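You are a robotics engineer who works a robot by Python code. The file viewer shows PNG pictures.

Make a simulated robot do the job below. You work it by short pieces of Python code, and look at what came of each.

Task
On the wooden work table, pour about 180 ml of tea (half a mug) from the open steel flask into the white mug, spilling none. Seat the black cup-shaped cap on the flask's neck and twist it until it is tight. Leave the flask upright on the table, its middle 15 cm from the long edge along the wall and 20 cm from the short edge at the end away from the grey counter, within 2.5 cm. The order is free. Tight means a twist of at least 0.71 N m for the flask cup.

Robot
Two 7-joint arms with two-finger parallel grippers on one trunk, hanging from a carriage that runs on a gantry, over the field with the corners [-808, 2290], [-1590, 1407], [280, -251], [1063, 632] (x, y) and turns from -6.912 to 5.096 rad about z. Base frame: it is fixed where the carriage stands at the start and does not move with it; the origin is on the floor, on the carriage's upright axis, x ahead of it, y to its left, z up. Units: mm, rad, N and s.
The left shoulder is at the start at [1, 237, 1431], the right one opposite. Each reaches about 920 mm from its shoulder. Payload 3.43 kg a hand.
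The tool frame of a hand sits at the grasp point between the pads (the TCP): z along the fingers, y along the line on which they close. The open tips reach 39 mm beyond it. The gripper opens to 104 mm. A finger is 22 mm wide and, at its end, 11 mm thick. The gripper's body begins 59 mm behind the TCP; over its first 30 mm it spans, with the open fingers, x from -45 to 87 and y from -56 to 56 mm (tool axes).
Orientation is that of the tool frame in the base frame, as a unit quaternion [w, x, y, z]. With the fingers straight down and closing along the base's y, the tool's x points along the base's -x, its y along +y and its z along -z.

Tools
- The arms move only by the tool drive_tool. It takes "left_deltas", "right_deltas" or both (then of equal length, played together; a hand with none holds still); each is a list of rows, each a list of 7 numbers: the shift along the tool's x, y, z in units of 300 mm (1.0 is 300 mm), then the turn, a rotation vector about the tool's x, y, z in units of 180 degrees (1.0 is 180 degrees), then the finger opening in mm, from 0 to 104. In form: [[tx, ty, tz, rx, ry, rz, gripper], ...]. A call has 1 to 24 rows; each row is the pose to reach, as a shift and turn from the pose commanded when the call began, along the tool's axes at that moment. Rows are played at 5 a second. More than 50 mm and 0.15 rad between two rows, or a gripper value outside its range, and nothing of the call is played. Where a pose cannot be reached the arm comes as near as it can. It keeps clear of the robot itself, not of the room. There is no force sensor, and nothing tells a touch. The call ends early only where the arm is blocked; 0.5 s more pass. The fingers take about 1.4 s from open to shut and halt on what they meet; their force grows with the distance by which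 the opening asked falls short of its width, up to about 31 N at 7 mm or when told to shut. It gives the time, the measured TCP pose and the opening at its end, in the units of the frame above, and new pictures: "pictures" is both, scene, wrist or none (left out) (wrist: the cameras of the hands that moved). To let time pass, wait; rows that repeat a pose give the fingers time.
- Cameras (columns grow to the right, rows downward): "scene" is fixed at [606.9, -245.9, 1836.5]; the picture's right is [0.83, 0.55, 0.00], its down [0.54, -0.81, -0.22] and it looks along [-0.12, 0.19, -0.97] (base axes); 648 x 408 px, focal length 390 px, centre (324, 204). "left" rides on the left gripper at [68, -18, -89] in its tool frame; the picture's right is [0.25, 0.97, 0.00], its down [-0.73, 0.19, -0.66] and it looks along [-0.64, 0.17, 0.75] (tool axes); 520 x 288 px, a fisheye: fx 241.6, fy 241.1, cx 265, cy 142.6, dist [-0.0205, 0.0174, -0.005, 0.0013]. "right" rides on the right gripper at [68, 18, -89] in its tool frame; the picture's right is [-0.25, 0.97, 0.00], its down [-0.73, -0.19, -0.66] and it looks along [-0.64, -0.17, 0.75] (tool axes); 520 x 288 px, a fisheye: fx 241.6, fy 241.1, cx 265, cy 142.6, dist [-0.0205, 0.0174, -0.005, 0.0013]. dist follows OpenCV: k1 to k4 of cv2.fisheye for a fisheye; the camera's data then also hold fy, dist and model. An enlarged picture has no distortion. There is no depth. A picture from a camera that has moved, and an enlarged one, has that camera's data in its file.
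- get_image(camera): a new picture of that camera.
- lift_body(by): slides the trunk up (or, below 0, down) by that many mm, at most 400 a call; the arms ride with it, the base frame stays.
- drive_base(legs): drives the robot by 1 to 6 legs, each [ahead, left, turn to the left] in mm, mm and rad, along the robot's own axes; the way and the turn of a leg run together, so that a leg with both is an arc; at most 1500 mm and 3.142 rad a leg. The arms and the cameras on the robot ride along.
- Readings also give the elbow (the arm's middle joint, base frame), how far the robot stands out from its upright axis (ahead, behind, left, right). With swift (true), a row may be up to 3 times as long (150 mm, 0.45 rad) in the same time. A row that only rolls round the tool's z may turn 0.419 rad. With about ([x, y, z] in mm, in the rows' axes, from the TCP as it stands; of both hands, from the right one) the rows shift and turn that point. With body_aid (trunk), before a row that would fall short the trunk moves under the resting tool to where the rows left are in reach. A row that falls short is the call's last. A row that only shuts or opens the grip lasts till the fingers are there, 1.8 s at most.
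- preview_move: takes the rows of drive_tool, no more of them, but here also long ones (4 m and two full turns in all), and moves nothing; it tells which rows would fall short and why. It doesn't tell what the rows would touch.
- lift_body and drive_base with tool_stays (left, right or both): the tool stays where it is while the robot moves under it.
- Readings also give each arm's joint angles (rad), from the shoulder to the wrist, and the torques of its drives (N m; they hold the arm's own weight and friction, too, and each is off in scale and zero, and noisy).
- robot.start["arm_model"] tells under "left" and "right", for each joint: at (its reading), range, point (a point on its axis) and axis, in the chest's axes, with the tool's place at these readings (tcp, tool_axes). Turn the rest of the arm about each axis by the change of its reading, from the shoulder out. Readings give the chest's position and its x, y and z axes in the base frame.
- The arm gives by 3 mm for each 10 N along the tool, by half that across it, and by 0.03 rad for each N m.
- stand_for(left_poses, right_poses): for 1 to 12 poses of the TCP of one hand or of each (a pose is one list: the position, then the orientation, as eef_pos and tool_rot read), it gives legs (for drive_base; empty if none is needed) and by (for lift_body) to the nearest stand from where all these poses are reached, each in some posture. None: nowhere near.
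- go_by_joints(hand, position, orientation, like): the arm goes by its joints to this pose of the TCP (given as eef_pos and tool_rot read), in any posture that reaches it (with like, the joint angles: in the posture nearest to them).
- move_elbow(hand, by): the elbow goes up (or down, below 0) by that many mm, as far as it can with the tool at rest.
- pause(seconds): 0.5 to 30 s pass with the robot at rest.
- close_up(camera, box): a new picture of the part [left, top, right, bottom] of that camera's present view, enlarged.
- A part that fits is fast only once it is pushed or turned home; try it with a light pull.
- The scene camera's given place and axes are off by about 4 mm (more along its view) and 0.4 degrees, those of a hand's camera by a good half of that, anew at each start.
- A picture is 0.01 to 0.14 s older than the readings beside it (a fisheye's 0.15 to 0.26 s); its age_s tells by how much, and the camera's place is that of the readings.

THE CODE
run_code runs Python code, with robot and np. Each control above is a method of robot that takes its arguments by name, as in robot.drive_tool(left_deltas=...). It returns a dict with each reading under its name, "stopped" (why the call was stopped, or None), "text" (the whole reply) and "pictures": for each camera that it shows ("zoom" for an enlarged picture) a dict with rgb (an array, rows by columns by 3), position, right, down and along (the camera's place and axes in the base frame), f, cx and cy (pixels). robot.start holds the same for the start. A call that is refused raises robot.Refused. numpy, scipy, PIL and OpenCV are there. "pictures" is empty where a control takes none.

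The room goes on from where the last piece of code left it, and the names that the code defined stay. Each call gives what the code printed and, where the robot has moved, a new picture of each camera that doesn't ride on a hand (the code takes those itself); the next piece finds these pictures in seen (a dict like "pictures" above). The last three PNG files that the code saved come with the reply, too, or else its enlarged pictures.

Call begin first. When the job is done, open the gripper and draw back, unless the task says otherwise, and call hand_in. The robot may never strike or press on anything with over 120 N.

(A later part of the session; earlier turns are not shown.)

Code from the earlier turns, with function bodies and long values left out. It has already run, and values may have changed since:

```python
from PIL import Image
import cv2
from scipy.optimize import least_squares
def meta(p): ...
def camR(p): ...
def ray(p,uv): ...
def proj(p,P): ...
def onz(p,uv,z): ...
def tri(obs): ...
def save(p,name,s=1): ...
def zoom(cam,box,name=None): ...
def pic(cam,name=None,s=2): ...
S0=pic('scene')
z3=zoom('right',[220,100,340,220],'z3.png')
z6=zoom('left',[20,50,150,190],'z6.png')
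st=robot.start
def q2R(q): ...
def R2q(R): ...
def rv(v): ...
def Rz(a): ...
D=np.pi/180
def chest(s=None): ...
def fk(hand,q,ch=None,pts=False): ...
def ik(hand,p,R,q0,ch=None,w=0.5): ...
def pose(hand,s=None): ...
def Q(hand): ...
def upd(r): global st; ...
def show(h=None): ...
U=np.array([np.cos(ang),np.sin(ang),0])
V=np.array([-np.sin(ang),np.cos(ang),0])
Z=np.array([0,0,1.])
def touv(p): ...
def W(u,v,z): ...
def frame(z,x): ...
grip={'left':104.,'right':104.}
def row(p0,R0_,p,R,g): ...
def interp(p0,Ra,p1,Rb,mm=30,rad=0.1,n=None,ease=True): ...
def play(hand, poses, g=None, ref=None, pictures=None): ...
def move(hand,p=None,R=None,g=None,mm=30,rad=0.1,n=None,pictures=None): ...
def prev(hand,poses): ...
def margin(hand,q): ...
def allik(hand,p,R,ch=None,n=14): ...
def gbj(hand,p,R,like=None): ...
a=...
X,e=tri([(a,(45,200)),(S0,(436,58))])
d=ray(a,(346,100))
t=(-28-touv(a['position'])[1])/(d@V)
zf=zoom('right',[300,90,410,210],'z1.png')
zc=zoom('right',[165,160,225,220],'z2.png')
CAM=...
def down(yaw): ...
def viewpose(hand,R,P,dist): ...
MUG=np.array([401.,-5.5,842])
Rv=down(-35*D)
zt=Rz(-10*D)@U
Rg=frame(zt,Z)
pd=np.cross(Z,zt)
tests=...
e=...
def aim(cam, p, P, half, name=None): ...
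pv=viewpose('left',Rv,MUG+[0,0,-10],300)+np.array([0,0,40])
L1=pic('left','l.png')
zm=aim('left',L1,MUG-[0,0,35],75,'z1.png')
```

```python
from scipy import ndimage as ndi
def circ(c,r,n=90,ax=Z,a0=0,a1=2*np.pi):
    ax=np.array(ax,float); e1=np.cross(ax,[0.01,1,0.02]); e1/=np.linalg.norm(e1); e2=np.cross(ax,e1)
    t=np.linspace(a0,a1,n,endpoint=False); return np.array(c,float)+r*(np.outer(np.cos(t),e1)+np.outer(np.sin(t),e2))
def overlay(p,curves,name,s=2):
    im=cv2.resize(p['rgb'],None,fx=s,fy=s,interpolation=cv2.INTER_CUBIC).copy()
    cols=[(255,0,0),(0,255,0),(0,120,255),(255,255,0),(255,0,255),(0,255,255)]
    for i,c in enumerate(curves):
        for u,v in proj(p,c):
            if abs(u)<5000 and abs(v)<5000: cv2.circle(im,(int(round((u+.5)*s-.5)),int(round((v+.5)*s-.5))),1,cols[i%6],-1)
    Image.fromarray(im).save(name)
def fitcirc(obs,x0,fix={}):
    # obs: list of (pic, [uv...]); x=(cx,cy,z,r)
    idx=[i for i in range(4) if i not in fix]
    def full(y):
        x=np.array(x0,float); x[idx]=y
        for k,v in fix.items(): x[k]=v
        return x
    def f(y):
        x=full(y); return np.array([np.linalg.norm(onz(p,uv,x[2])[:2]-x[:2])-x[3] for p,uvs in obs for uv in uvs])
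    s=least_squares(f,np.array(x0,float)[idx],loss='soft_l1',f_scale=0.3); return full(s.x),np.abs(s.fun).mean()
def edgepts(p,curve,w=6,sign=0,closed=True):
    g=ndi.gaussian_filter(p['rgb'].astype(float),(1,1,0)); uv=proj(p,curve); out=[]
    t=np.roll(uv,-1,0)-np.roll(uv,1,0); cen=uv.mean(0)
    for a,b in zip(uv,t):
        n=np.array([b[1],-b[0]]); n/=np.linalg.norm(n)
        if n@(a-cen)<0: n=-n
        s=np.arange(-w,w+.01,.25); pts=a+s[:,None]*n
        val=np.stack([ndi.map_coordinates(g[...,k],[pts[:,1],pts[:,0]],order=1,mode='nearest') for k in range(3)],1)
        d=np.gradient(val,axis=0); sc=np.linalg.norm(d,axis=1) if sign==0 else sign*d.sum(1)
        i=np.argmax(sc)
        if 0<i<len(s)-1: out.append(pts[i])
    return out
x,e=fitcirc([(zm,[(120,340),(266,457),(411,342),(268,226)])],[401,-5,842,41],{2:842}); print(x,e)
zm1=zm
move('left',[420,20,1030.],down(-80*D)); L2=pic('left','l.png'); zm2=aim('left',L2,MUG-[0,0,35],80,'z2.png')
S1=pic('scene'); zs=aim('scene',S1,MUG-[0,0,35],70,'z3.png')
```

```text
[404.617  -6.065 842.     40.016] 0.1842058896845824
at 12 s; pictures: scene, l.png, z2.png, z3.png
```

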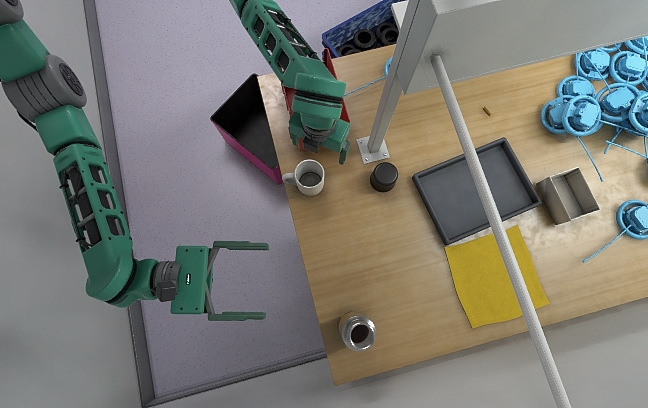

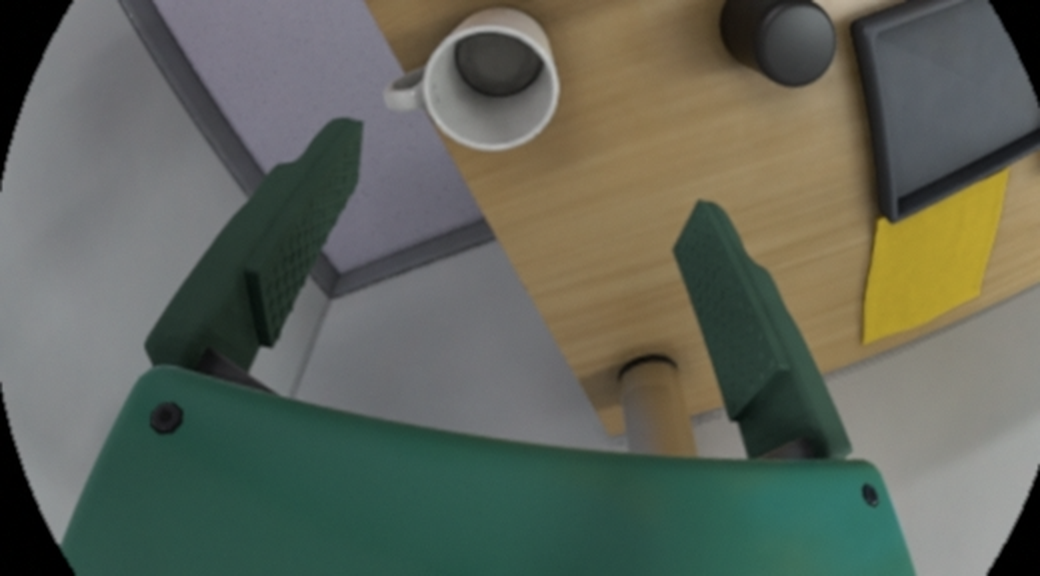

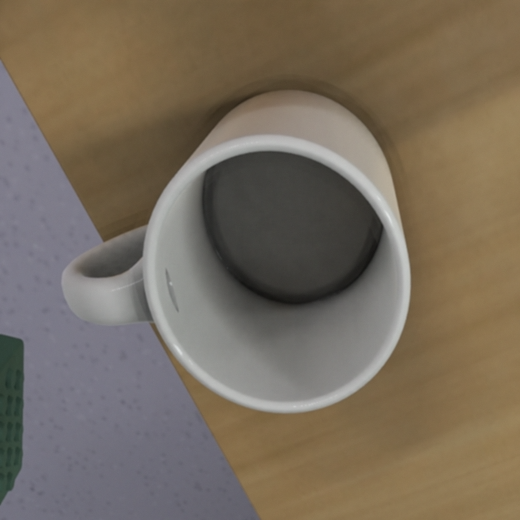

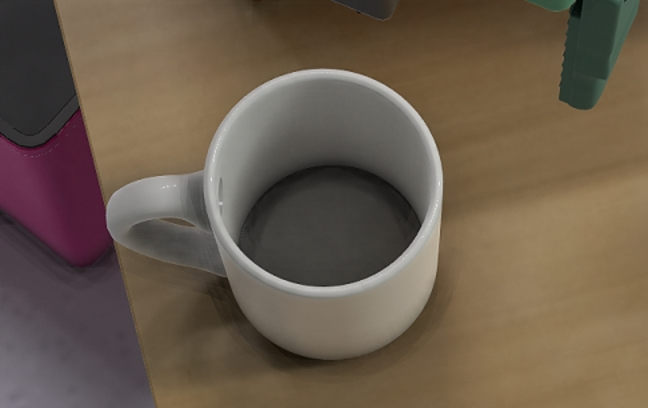

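```python
o1=[(zm1,[(120,340),(266,457),(411,342),(268,226)]),(zm2,[(143,270),(277,135),(411,280),(283,413)])]
x,e=fitcirc(o1,[401,-5,842,41]); print('outer',x,e)
o=[(p,edgepts(p,circ(x[:3],x[3]),4,-1)) for p in (zm1,zm2)]
x,e=fitcirc(o,x); print('outer',x,e); rim=x
xs,e=fitcirc([(zs,[(204,183),(323,69),(443,183),(323,297)])],x,{2:x[2]}); print('scene outer',xs,e)
xi,e=fitcirc([(zm1,[(134,340),(266,446),(398,342),(268,238)]),(zm2,[(156,275),(277,151),(398,280),(283,401)])],x); print('inner',xi,e)
xf,e=fitcirc([(zm1,[(268,270),(205,253),(328,252)]),(zm2,[(202,200),(290,304),(226,268),(360,275),(383,232)])],[x[0],x[1],760,35],{0:x[0],1:x[1]}); print('floor',xf,e)
xf2,e=fitcirc([(zm1,[(268,270),(205,253),(328,252)]),(zm2,[(202,200),(290,304),(226,268),(360,275),(383,232)])],[x[0],x[1],760,35]); print('floor',xf2,e)
cs=[circ(x[:3],x[3]),circ(xi[:3],xi[3]),circ(xf[:3],xf[3]),circ([x[0],x[1],750],x[3]-2)]
overlay(zm1,cs,'z1.png');overlay(zm2,cs,'z2.png')
```

```text
outer [406.218  -7.58  839.596  40.63 ] 0.5104111208010496
outer [406.204  -7.794 839.267  40.864] 0.4178069429229489
scene outer [402.583  -7.215 839.267  39.838] 0.06938087868829435
inner [406.029  -7.282 839.418  36.68 ] 0.5595608274607784
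floor [406.204  -7.794 748.948  35.427] 0.5996021656857469
floor [405.915  -8.142 749.294  35.335] 0.5274385564141086
at 12 s; pictures: z1.png, z2.png
```

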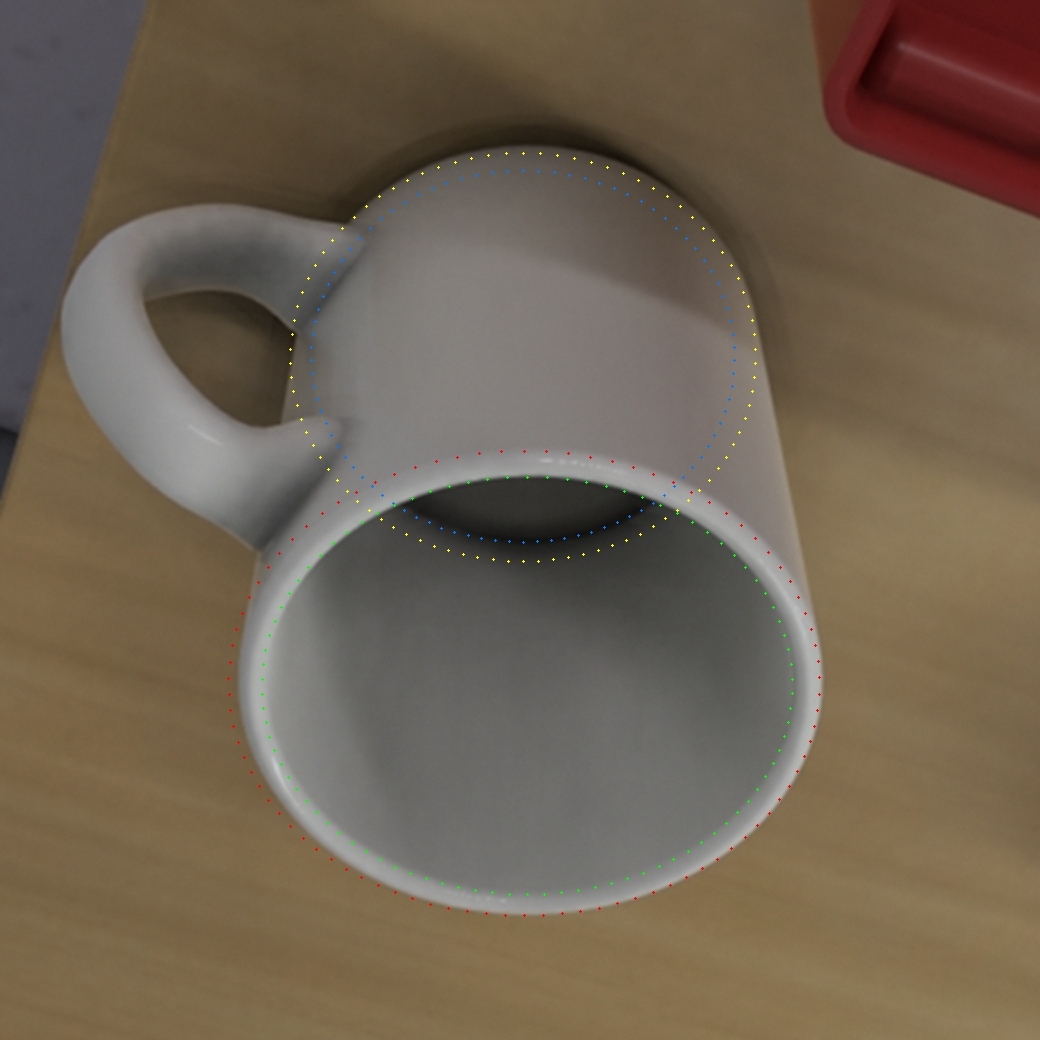

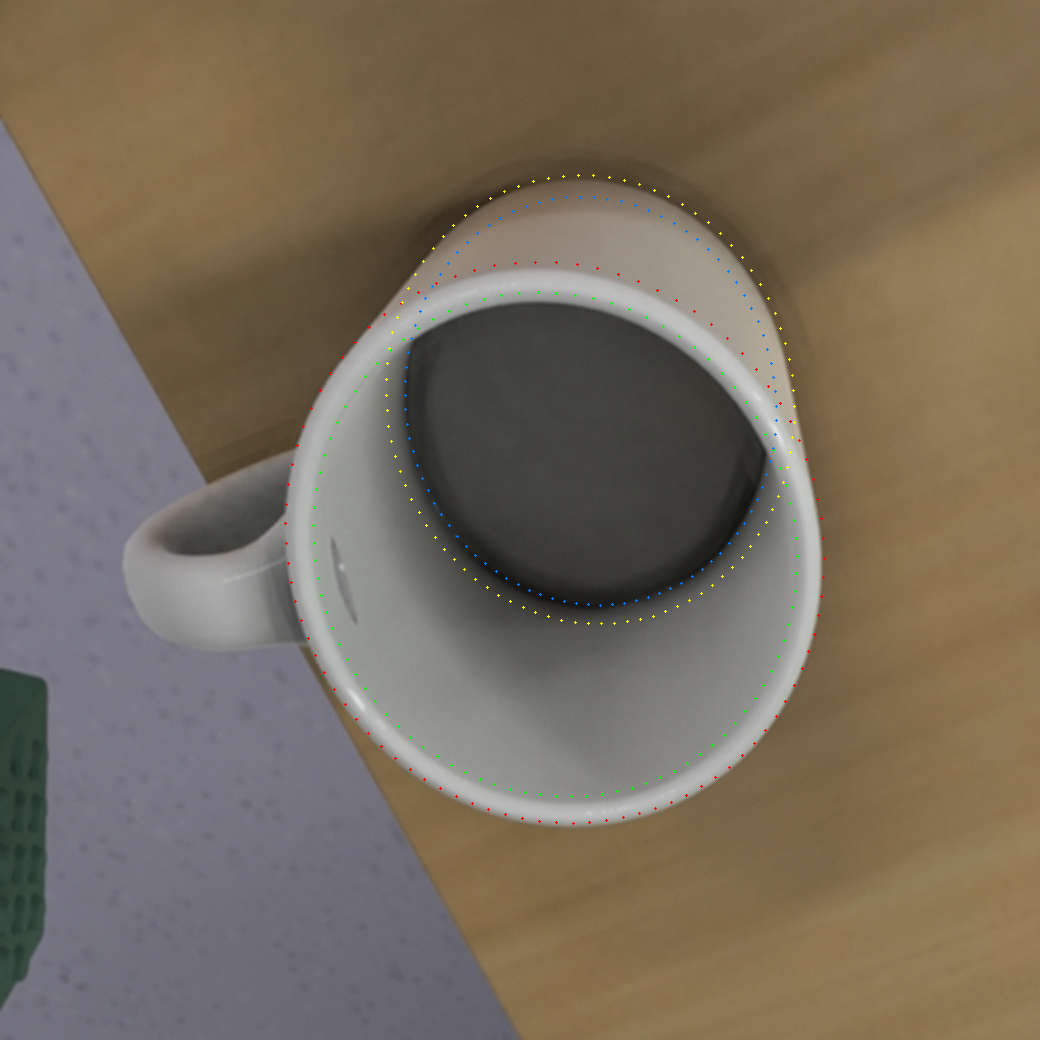

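```python
cal=[]
PL=np.array([497,187,752.]); CAP=np.array([573,120,785.])
zc2=aim('left',L2,CAP,55,'z1.png')
d=-110*V+6*U
r=upd(robot.drive_base(legs=[[float(d[0]),float(d[1]),0]])); print(r['text'])
L3=pic('left','l.png'); R3=pic('right','r.png')
```

```text
time: 13.3
left_eef_pos: [507.2, -47.9, 1030.6]
left_tool_rot: [-0.001, 0.641, 0.767, -0.002]
left_finger_gap: 103.8
left_joint angles: [-0.475, -0.195, 0.88, 1.145, 2.295, 2.314, 1.377]
left_joint torques: [0.51, 14.78, 17.64, 9.67, 0.07, 0.05, 0.0]
left_elbow: [177.7, 122.8, 1185.2]
right_eef_pos: [567.1, -368.3, 1159.9]
right_tool_rot: [-0.202, 0.677, 0.201, 0.679]
right_finger_gap: 103.8
right_joint angles: [0.546, -0.756, 1.059, 1.299, 1.934, -1.326, 1.974]
right_joint torques: [-0.11, 7.23, 14.15, 10.32, 1.17, 0.47, 0.06]
right_elbow: [62.5, -289.3, 1185.4]
trunk travel left (down, up): [-459.0, 181.0]
robot x, y, heading: [89.1, -66.9, -0.001]
stands out: [547.0, 185.0, 331.0, 477.0]
chest position: [86.5, -66.2, 1446.2]
chest axes: [[1.0, 0.0, 0.0001], [0.0, 1.0, -0.0002], [-0.0001, 0.0002, 1.0]]
at 13 s; pictures: scene, z1.png, l.png, r.png
```

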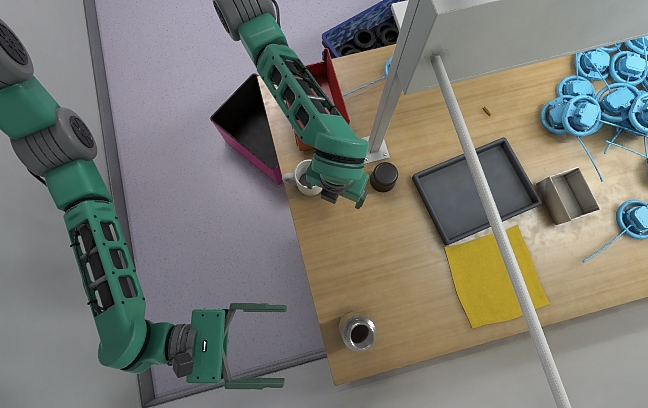

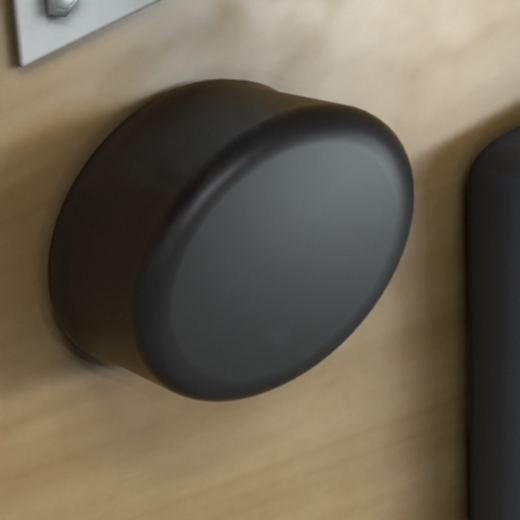

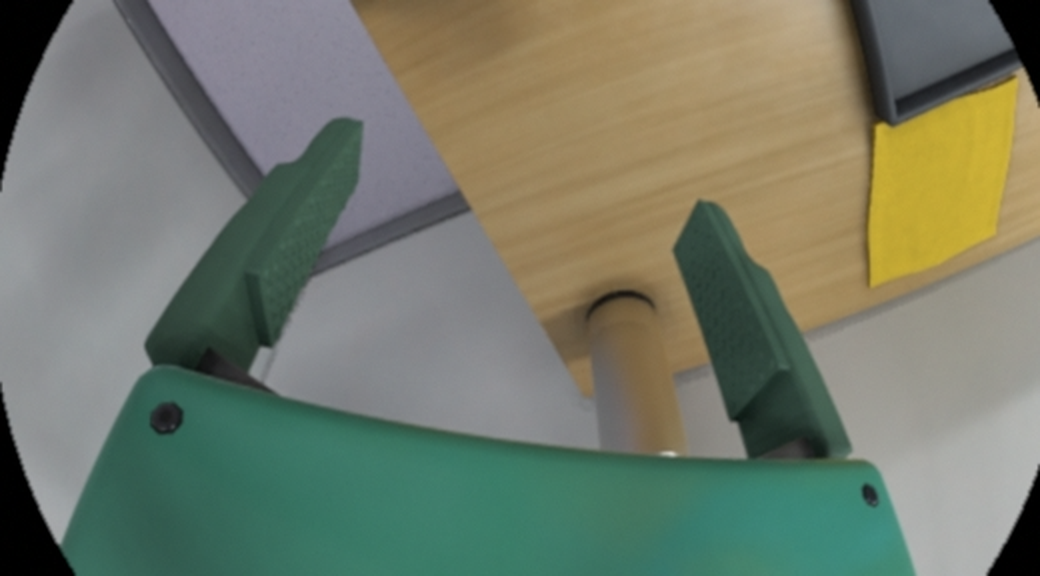

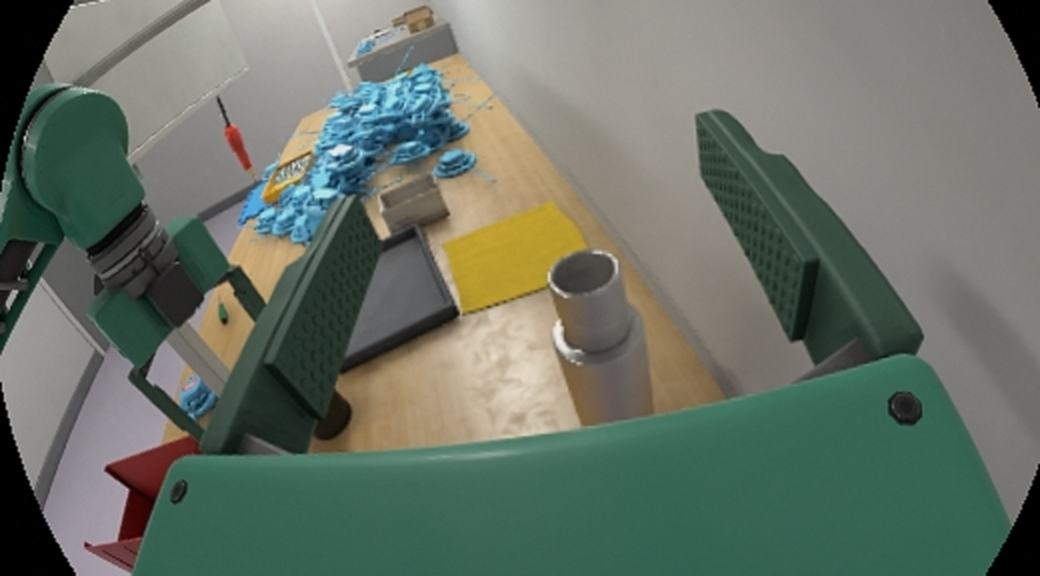

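```python
FL=np.array([720,-273,1000.])
zf1=aim('right',R3,FL-[0,0,35],70,'z1.png')
move('left',[330,30,1040.],down(-35*D))
zt=Rz(-10*D)@U; Rg=frame(zt,Z)
r=upd(robot.lift_body(by=-60))
show()
move('right',FL-110*zt+[0,0,20],Rg); show('right')
R4=pic('right','r.png'); zf2=aim('right',R4,FL-[0,0,45],75,'z2.png')
```

```text
left t 17.4 p [329.5  29.5 981.4] uv [ 50.635 621.132 981.4  ] x [-0.819  0.574 -0.001] z [-0.001 -0.004 -1.   ] gap 103.8 
   q [-0.517 -0.852  0.812  1.916  2.239  2.396  2.142] tq [ 0.57  4.24 12.88  9.29  0.15  0.02  0.04] elb [8.7, 210.5, 1117.8]
right t 17.4 p [ 566.7 -367.7 1099.6] uv [ -86.596  179.318 1099.6  ] x [-0.004 -0.003  1.   ] z [0.836 0.549 0.004] gap 103.8 
   q [ 0.546 -0.744  1.035  1.312  1.932 -1.326  1.977] tq [ 0.23  8.1  13.08  9.83  1.32  0.44  0.  ] elb [61.5, -289.0, 1123.7]
right t 19.1 p [ 635.1 -342.2 1020.2] uv [ -21.936  145.437 1020.2  ] x [0.001 0.002 1.   ] z [ 0.789  0.614 -0.002] gap 103.8 
   q [ 0.424 -0.38   0.848  0.963  2.    -1.285  1.77 ] tq [ 0.51 11.36 14.63  9.93  1.07  0.35  0.04] elb [129.3, -320.0, 1110.9]
at 19 s; pictures: scene, z1.png, r.png, z2.png
```

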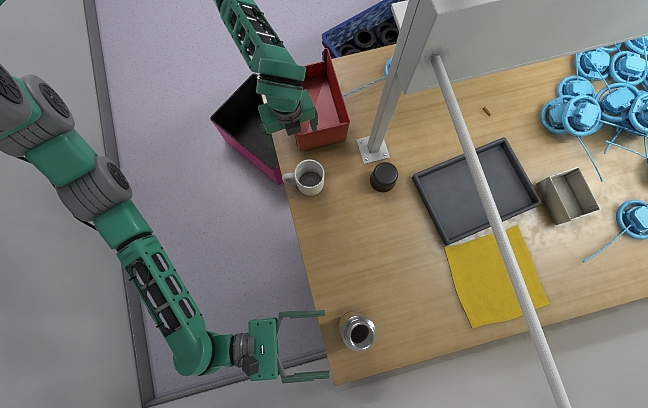

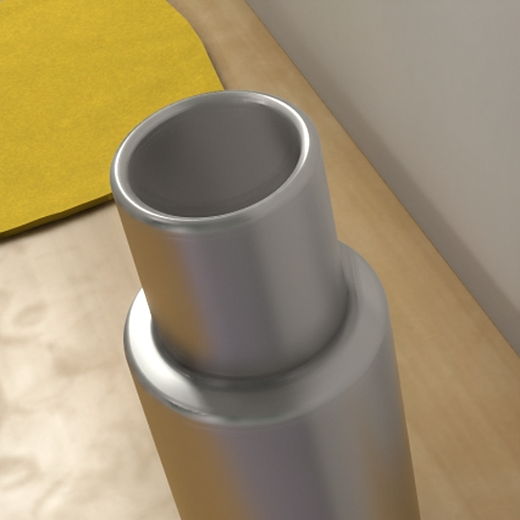

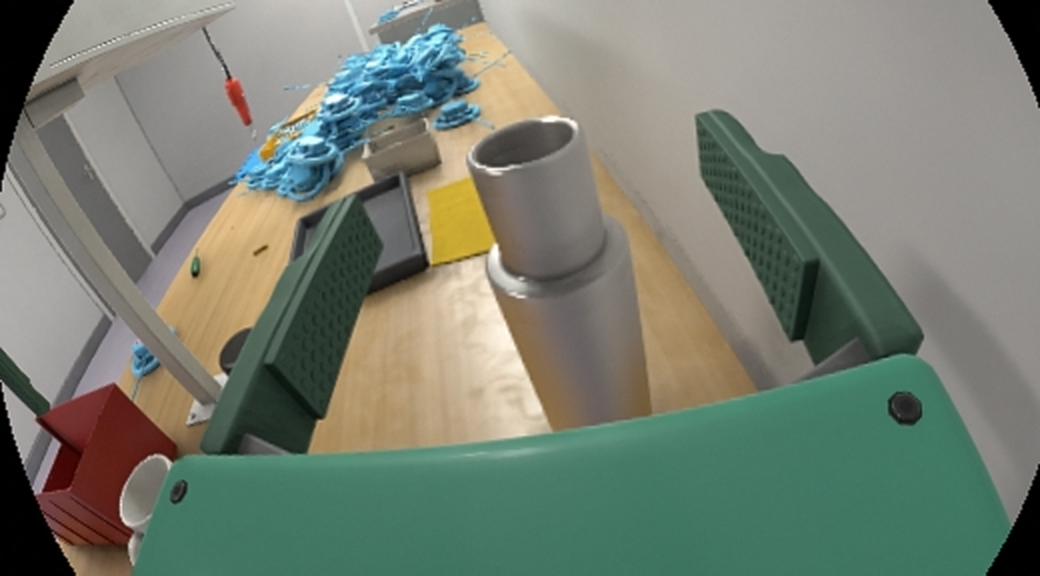

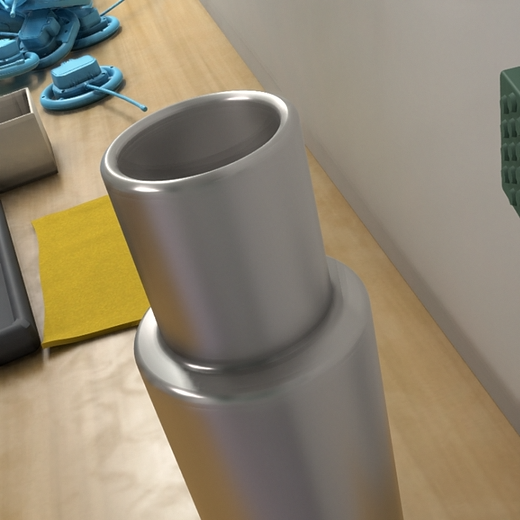

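```python
def fitcyl(groups,x0,ax=Z):
    # groups: list of list of (pic,uv); common axis, own radius
    def f(x):
        out=[]
        for k,g in enumerate(groups):
            for p,uv in g:
                d=ray(p,uv); n=np.cross(d,ax); n/=np.linalg.norm(n)
                out.append(abs((np.array([x[0],x[1],900])-p['position'])@n)-x[2+k])
        return np.array(out)
    s=least_squares(f,x0); return s.x,s.fun
G=lambda p,l:[(p,uv) for uv in l]
neck=G(zf1,[(113,200),(140,285),(318,135),(338,238)])+G(zf2,[(103,180),(150,305),(300,120),(327,255)])+G(z3,[(243,360),(249,435),(355,330),(367,425)])
body=G(zf1,[(126,355),(178,512),(390,310),(420,512)])+G(zf2,[(137,360),(198,512),(370,300),(402,512)])+G(z3,[(213,130),(219,300),(338,130),(372,310)])
x,res=fitcyl([neck,body],[720,-273,25,33]); print(x,res)
xi,e=fitcirc([(zf1,[(128,180),(213,101),(300,142),(200,217)]),(zf2,[(118,163),(200,104),(280,118),(200,171)])],[720,-273,1000,21]); print(xi,e)
fx=x
cs=[circ([x[0],x[1],xi[2]],xi[3]),circ([x[0],x[1],xi[2]-1],x[2]),circ([x[0],x[1],948],x[2]),circ([x[0],x[1],940],x[3])]
overlay(zf1,cs,'z1.png');overlay(zf2,cs,'z2.png')
S2=pic('scene'); zs2=aim('scene',S2,FL,42,'z3.png')
```

```text
[ 713.326 -272.624   27.044   37.56 ] [ 0.102 -0.024  0.198  0.768  0.424  0.522 -0.867 -0.412 -0.123 -1.146  1.016 -0.46  -0.856 -0.573  0.971  1.264 -0.283  0.487 -0.809 -0.797  0.822  0.035
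 -0.443  0.185]
[ 717.684 -268.746 1002.587   22.351] 0.9007585476745508
at 19 s; pictures: z1.png, z2.png, z3.png
```

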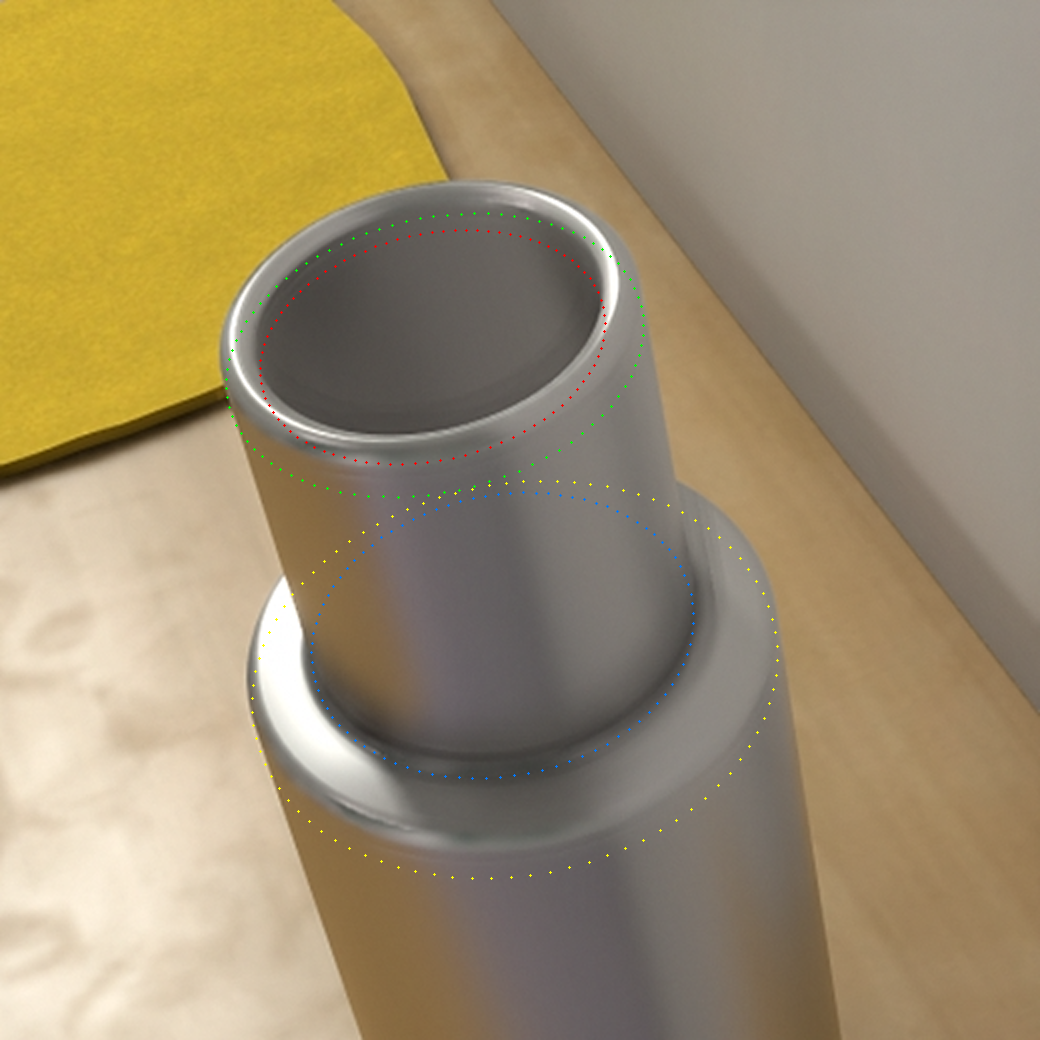

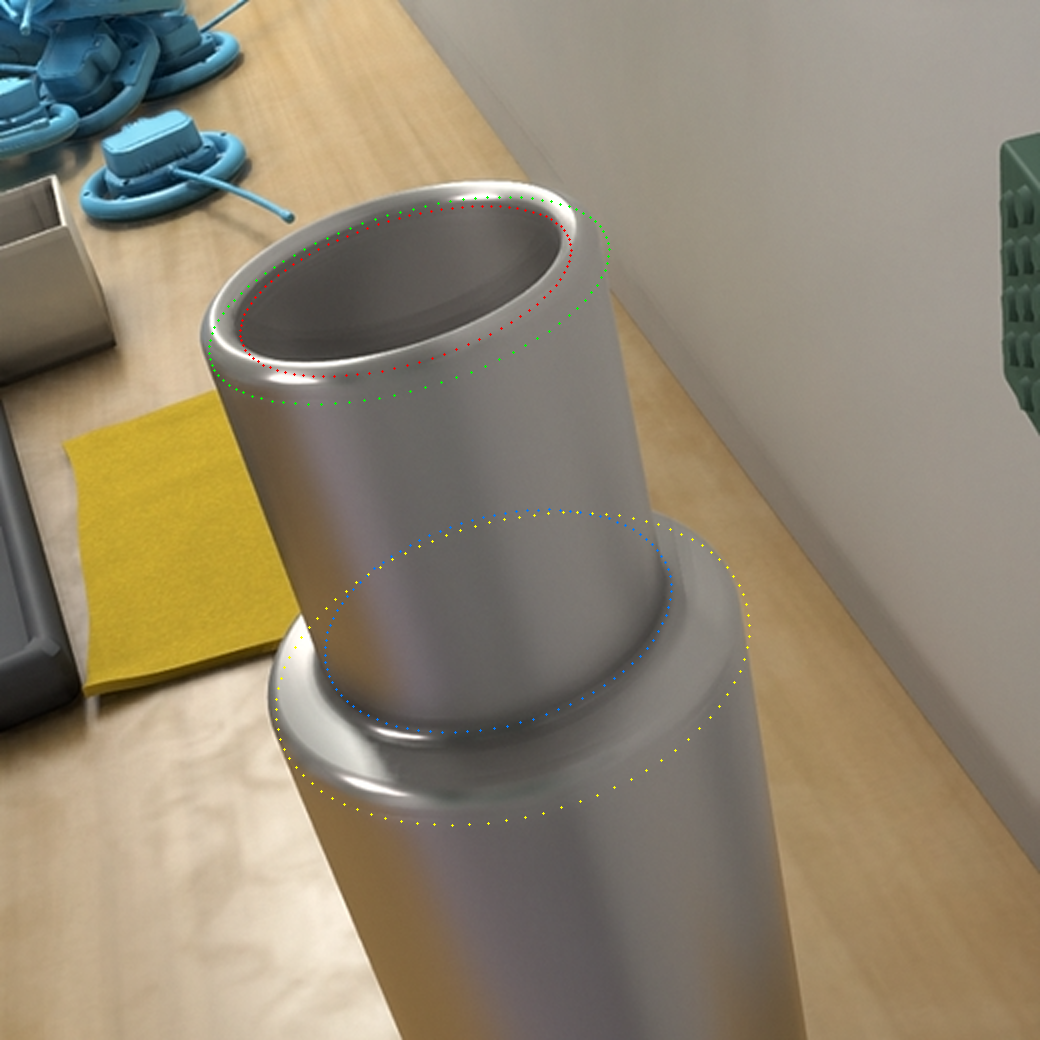

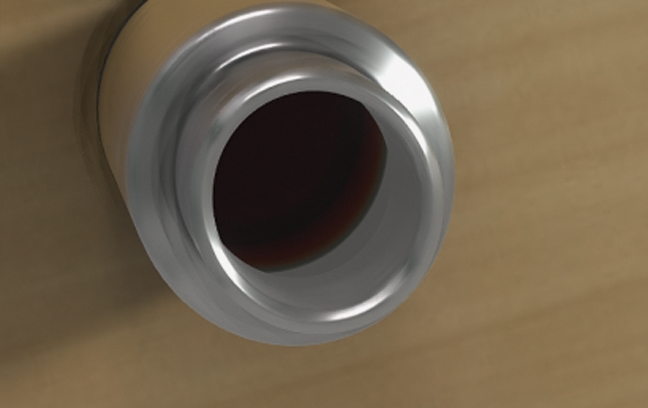

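```python
xr,e=fitcirc([(zs2,[(213,197),(313,91),(423,200),(330,306)])],[720,-273,1002,22],{2:1002}); print(xr,e)
print(fitcirc([(zs2,[(387,150),(372,203),(332,248),(268,272),(300,264)])],[xr[0],xr[1],920,30],{0:xr[0],1:xr[1]}))
FL=np.array([717,-272,0.])
pg=FL+[0,0,860]
print(prev('right',[(pg-100*zt,Rg),(pg,Rg),(pg+[0,0,60],Rg)]))
move('right',pg-100*zt,Rg); show('right')
R5=pic('right','r.png'); zf3=aim('right',R5,FL+[0,0,780],75,'z2.png')
```

```text
[ 717.667 -273.635 1002.      22.289] 0.2550781413088288
(array([ 717.667, -273.635,  840.41 ,   33.782]), np.float64(0.2518908215803023))
every row is in reach
right t 21.1 p [ 636.6 -332.5  860.3] uv [-13.715 150.798 860.3  ] x [-0.004 -0.001  1.   ] z [0.787 0.617 0.004] gap 103.8 
   q [ 0.403  0.087  0.38   0.515  2.258 -1.368  1.304] tq [ 0.14 13.59 12.49  8.34  0.9  -0.08 -0.03] elb [196.8, -348.6, 1100.3]
at 21 s; pictures: scene, r.png, z2.png
```

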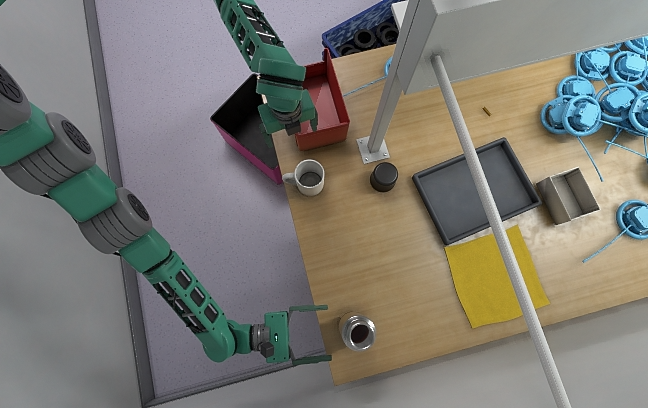

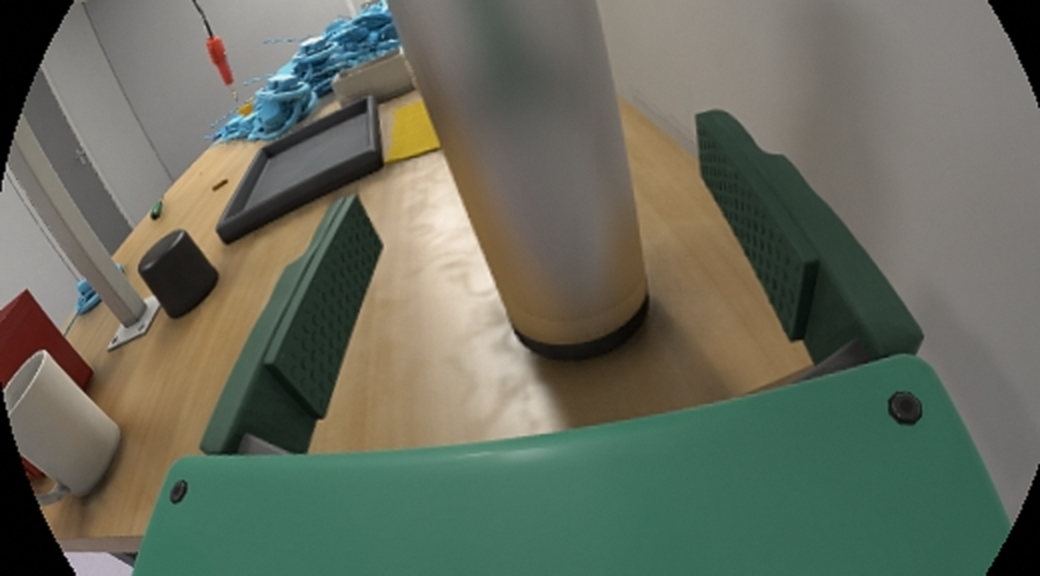

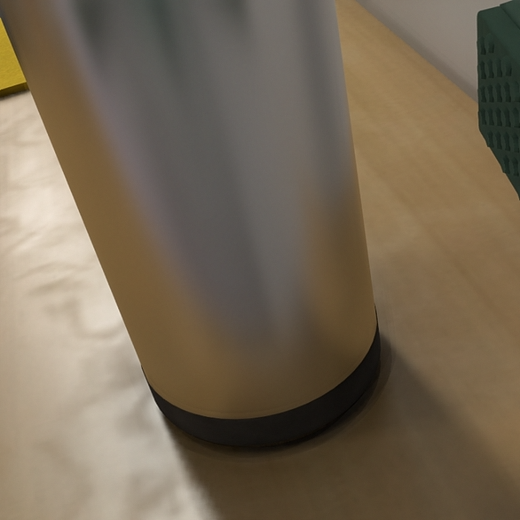

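```python
b3=G(zf3,[(20,68),(138,358),(336,10),(375,295)])
x,res=fitcyl([b3],[717,-272,38]); print(x,res)
x,res=fitcyl([b3+G(zf2,[(137,360),(198,512),(370,300),(402,512)])+G(z6,[(365,205),(222,297),(436,252),(325,348)])],[717,-272,38]); print(x,res)
print(fitcirc([(zf3,[(160,408),(200,440),(255,448),(320,432),(378,375)])],[717,-272,750,38],{2:750}))
for r_ in (37.5,38,38.5,39):
    f=lambda y:[abs((np.array([y[0],y[1],900])-p['position'])@(np.cross(ray(p,uv),Z)/np.linalg.norm(np.cross(ray(p,uv),Z))))-r_ for p,uv in b3]
    print(r_,least_squares(f,[717,-272]).x)
```

```text
[ 574.9 -403.2   -0. ] [0. 0. 0. 0.]
[ 718.517 -266.12    38.513] [ 1.61   1.645  0.181  0.761 -0.614  0.19   0.73   0.743 -0.751 -2.373  0.966 -3.089]
(array([ 709.459, -274.735,  750.   ,   37.291]), np.float64(0.051355095112108985))
37.5 [ 710.64  -272.865]
38 [ 712.449 -271.128]
38.5 [ 714.259 -269.39 ]
39 [ 716.069 -267.652]
at 21 s; pictures: none, as the robot has not moved
```

```python
FL=np.array([715.5,-269.5,0.]); pg=FL+[0,0,860]
move('right',pg,Rg,mm=20); show('right')
R6=pic('right','r.png'); S3=pic('scene'); zz=aim('scene',S3,FL+[0,0,900],110,'z1.png')
```

```text
right t 23.2 p [ 715.4 -268.5  858.1] uv [ 86.546 134.888 858.1  ] x [-0.002  0.001  1.   ] z [0.787 0.616 0.001] gap 103.8 
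   q [ 0.211  0.641 -0.073  0.269  2.436 -1.265  1.052] tq [ 0.11 19.02 12.75  7.02  0.69 -0.46  0.11] elb [296.4, -344.8, 1140.1]
at 23 s; pictures: scene, r.png, z1.png
```

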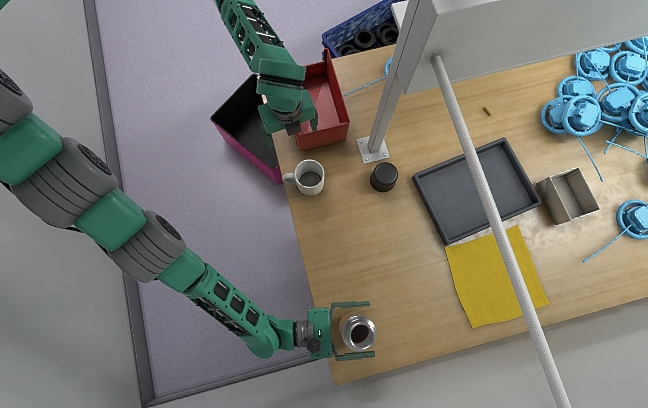

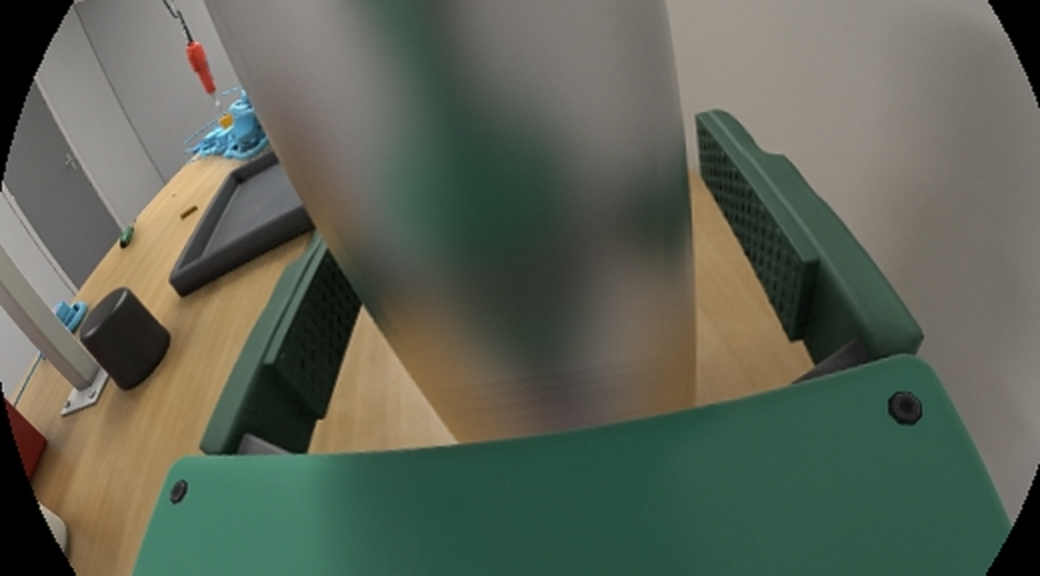

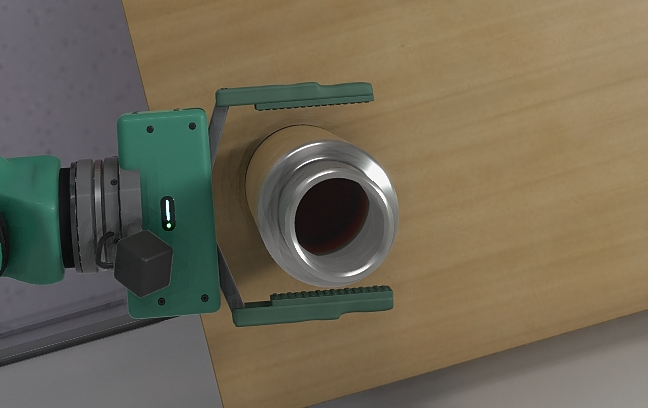

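```python
def setgrip(hand,gs,pictures=None):
    if np.isscalar(gs): gs=[gs]
    kw={hand+'_deltas':[[0,0,0,0,0,0,float(g)] for g in gs]}
    grip[hand]=float(gs[-1]); return upd(robot.drive_tool(**kw))
tq0=np.array(st['right_joint torques'])
setgrip('right',[92,84,78,72,60,0,0]); show('right')
R7=pic('right','r.png'); zz=aim('scene',S3,FL+[0,0,900],110,'z1.png')
```

```text
right t 26.2 p [ 715.8 -268.7  858.3] uv [ 86.665 134.457 858.3  ] x [0.001 0.002 1.   ] z [ 0.787  0.616 -0.002] gap 74.7 
   q [ 0.213  0.63  -0.047  0.253  2.429 -1.265  1.058] tq [ 0.48 19.3  11.88  7.25  0.84 -0.85 -0.05] elb [298.2, -350.4, 1139.8]
at 26 s; pictures: scene, r.png, z1.png
```

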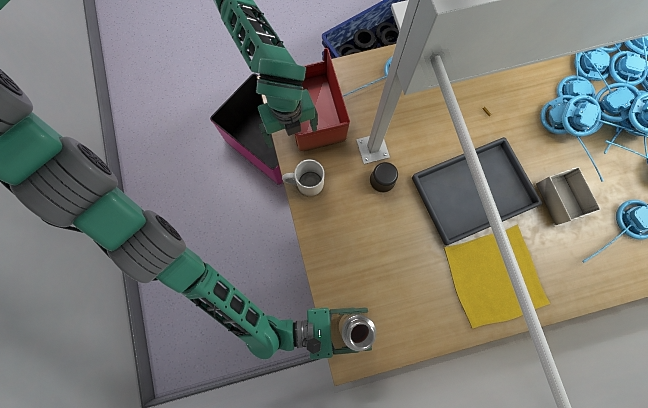

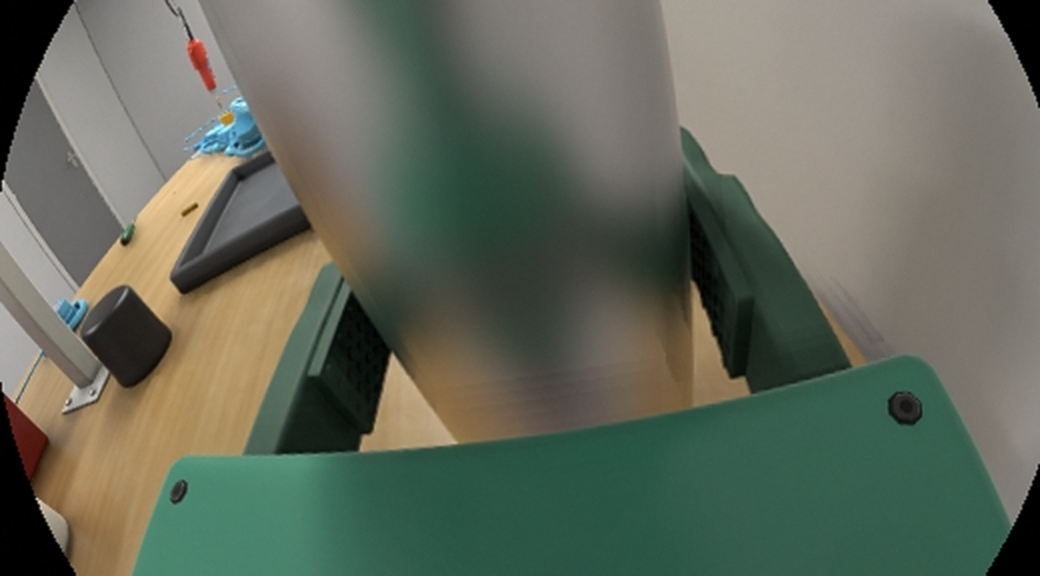

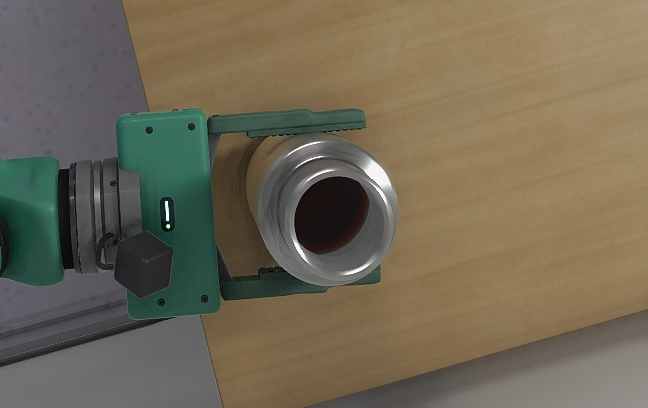

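```python
Pg,Rgm=pose('right')
move('right',Pg+[0,0,50],Rg,mm=12); show('right')
R8=pic('right','r.png'); 
S4=pic('scene'); zz=aim('scene',S4,FL+[0,0,950],110,'z1.png')
L4=pic('left','l.png')
```

```text
right t 27.9 p [ 715.  -269.9  908.8] uv [ 85.237 134.251 908.8  ] x [0.003 0.001 1.   ] z [ 0.786  0.618 -0.003] gap 74.7 
   q [ 0.213  0.209  0.286  0.642  2.204 -1.114  1.333] tq [-0.58 20.86 16.01 12.12  1.97 -0.37 -0.06] elb [229.6, -334.5, 1100.7]
at 28 s; pictures: scene, r.png, z1.png, l.png
```

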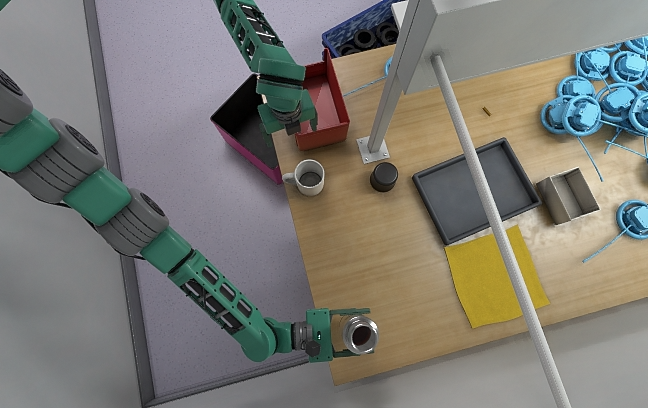

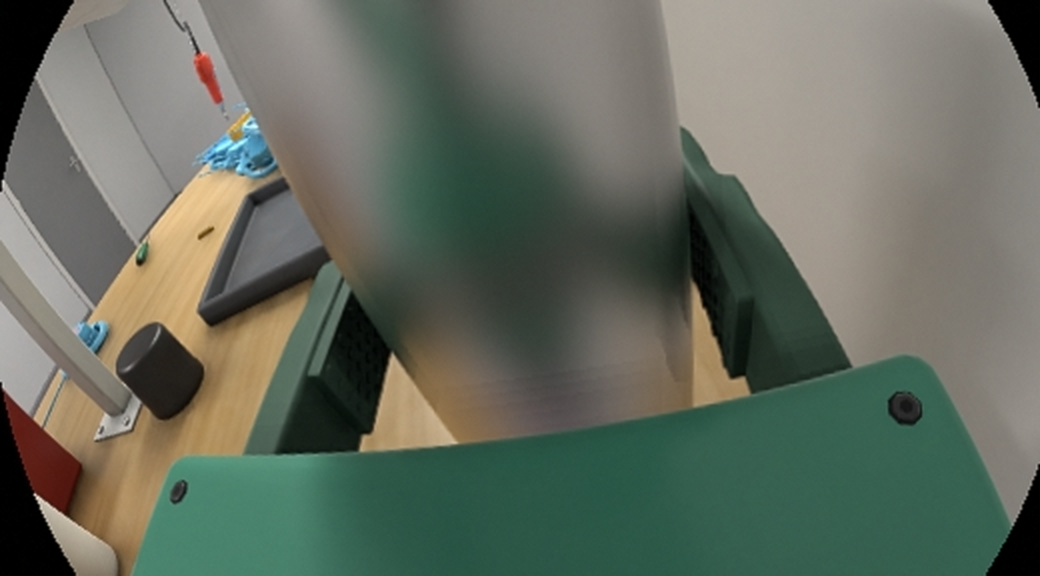

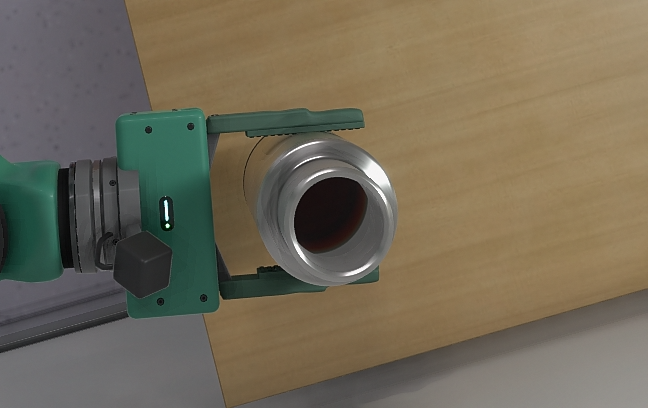

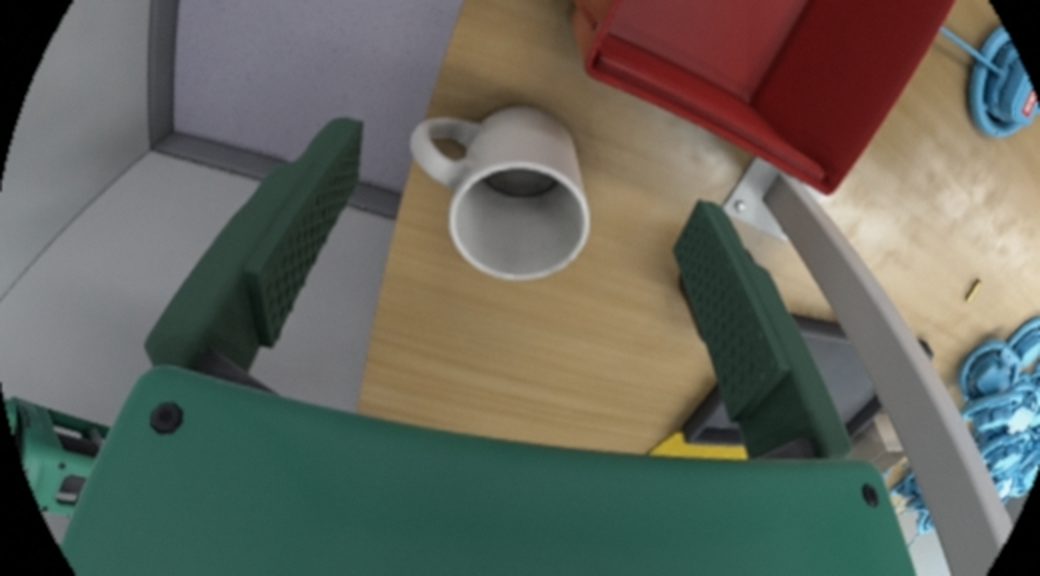

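```python
def retained(th,rb=33.8,rn=22.3,h0=12,h1=188,h2=198,H=252):
    h=np.arange(h0,H,.5); r=np.interp(h,[h0,h1,h2,H],[rb,rb,rn,rn])
    d=-rn+(H-h)/np.tan(th) if abs(th-np.pi/2)>1e-6 else -rn+0*h   # level above the axis
    d=np.clip(d,-r,r); A=r*r*np.arccos(-d/r)+d*np.sqrt(r*r-d*d); return A.sum()*.5/1000
print([(t,round(retained(t*D))) for t in [60,70,75,78,80,82,83,84,85,86,87,88,89,90]])
MUG=np.array([405,-7.5,842.]); pd=np.cross(Z,zt)
LIP=np.array([144,-25,0.])
def pourpose(th,back=5,h=None,side=0):
    R=rv(-zt*th*D)@Rg
    zl=max(842+17+31/np.tan(th*D),750+18+252*np.cos(th*D)+11*np.sin(th*D)) if h is None else 842+h
    lip=np.r_[(MUG-back*pd+side*zt)[:2],zl]
    return lip-R@LIP,R
for t in [50,60,70,80,90]: print(t,pourpose(t)[0],touv(pourpose(t)[0]))
move('left',[300,40,1000.],down(-38*D))
p_pre=MUG-165*pd; p_pre[2]=905
print(prev('right',[(p_pre,Rg),(p_pre,rv(-zt*45*D)@Rg),pourpose(70),pourpose(80),pourpose(92)]))
move('right',p_pre,Rg,mm=22); show()
```

```text
[(60, 668), (70, 594), (75, 517), (78, 442), (80, 380), (82, 314), (83, 282), (84, 249), (85, 217), (86, 185), (87, 155), (88, 126), (89, 98), (90, 73)]
50 [ 486.066 -110.888  864.999] [ 50.703 410.842 864.999]
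60 [ 492.747 -119.408  853.177] [ 48.822 400.179 853.177]
70 [ 496.856 -124.648  844.524] [ 47.666 393.622 844.524]
80 [ 498.267 -126.448  864.081] [ 47.269 391.369 864.081]
90 [ 496.938 -124.753  884.   ] [ 47.643 393.49  884.   ]
every row is in reach
left t 32.5 p [ 301.8   39.5 1000.3] uv [  39.579  648.427 1000.3  ] x [-0.789  0.615 -0.003] z [ 0.004  0.001 -1.   ] gap 103.8 
   q [-0.543 -0.974  0.831  2.04   2.208  2.429  2.089] tq [ 0.4   2.15 12.26  9.66  0.03  0.07 -0.01] elb [-14.0, 231.1, 1130.4]
right t 32.5 p [ 507.4 -137.4  906.8] uv [ 45.217 377.257 906.8  ] x [0.001 0.002 1.   ] z [ 0.787  0.616 -0.002] gap 74.7 
   q [-0.129 -0.606  0.449  1.337  2.337 -0.756  1.087] tq [-0.57  7.87 12.89 12.18  1.38 -0.97 -0.05] elb [5.2, -313.2, 1087.8]
at 33 s; pictures: scene
```

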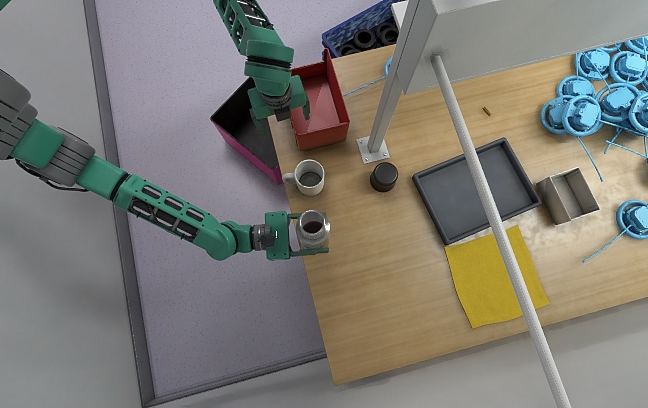

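```python
p1=MUG-155*pd; p1[2]=895
move('right',p1,rv(-zt*45*D)@Rg,rad=0.07)
p2,R2=pourpose(60,back=8,h=75)
move('right',p2,R2,mm=10,rad=0.05); show('right')
L5=pic('left','l.png'); za=aim('left',L5,MUG+[0,0,30],95,'z1.png')
S5=pic('scene'); zb=aim('scene',S5,MUG+[0,0,30]-40*pd,120,'z2.png')
```

```text
right t 38.1 p [ 494.5 -122.   866.7] uv [ 48.064 397.144 866.7  ] x [-0.536  0.679  0.501] z [0.785 0.619 0.001] gap 74.7 
   q [-0.201 -0.475  0.257  1.307  2.519 -0.764 -0.141] tq [ 0.17  7.86 12.23 12.3   1.09 -1.37 -0.04] elb [15.0, -316.6, 1078.1]
at 38 s; pictures: scene, l.png, z1.png, z2.png
```

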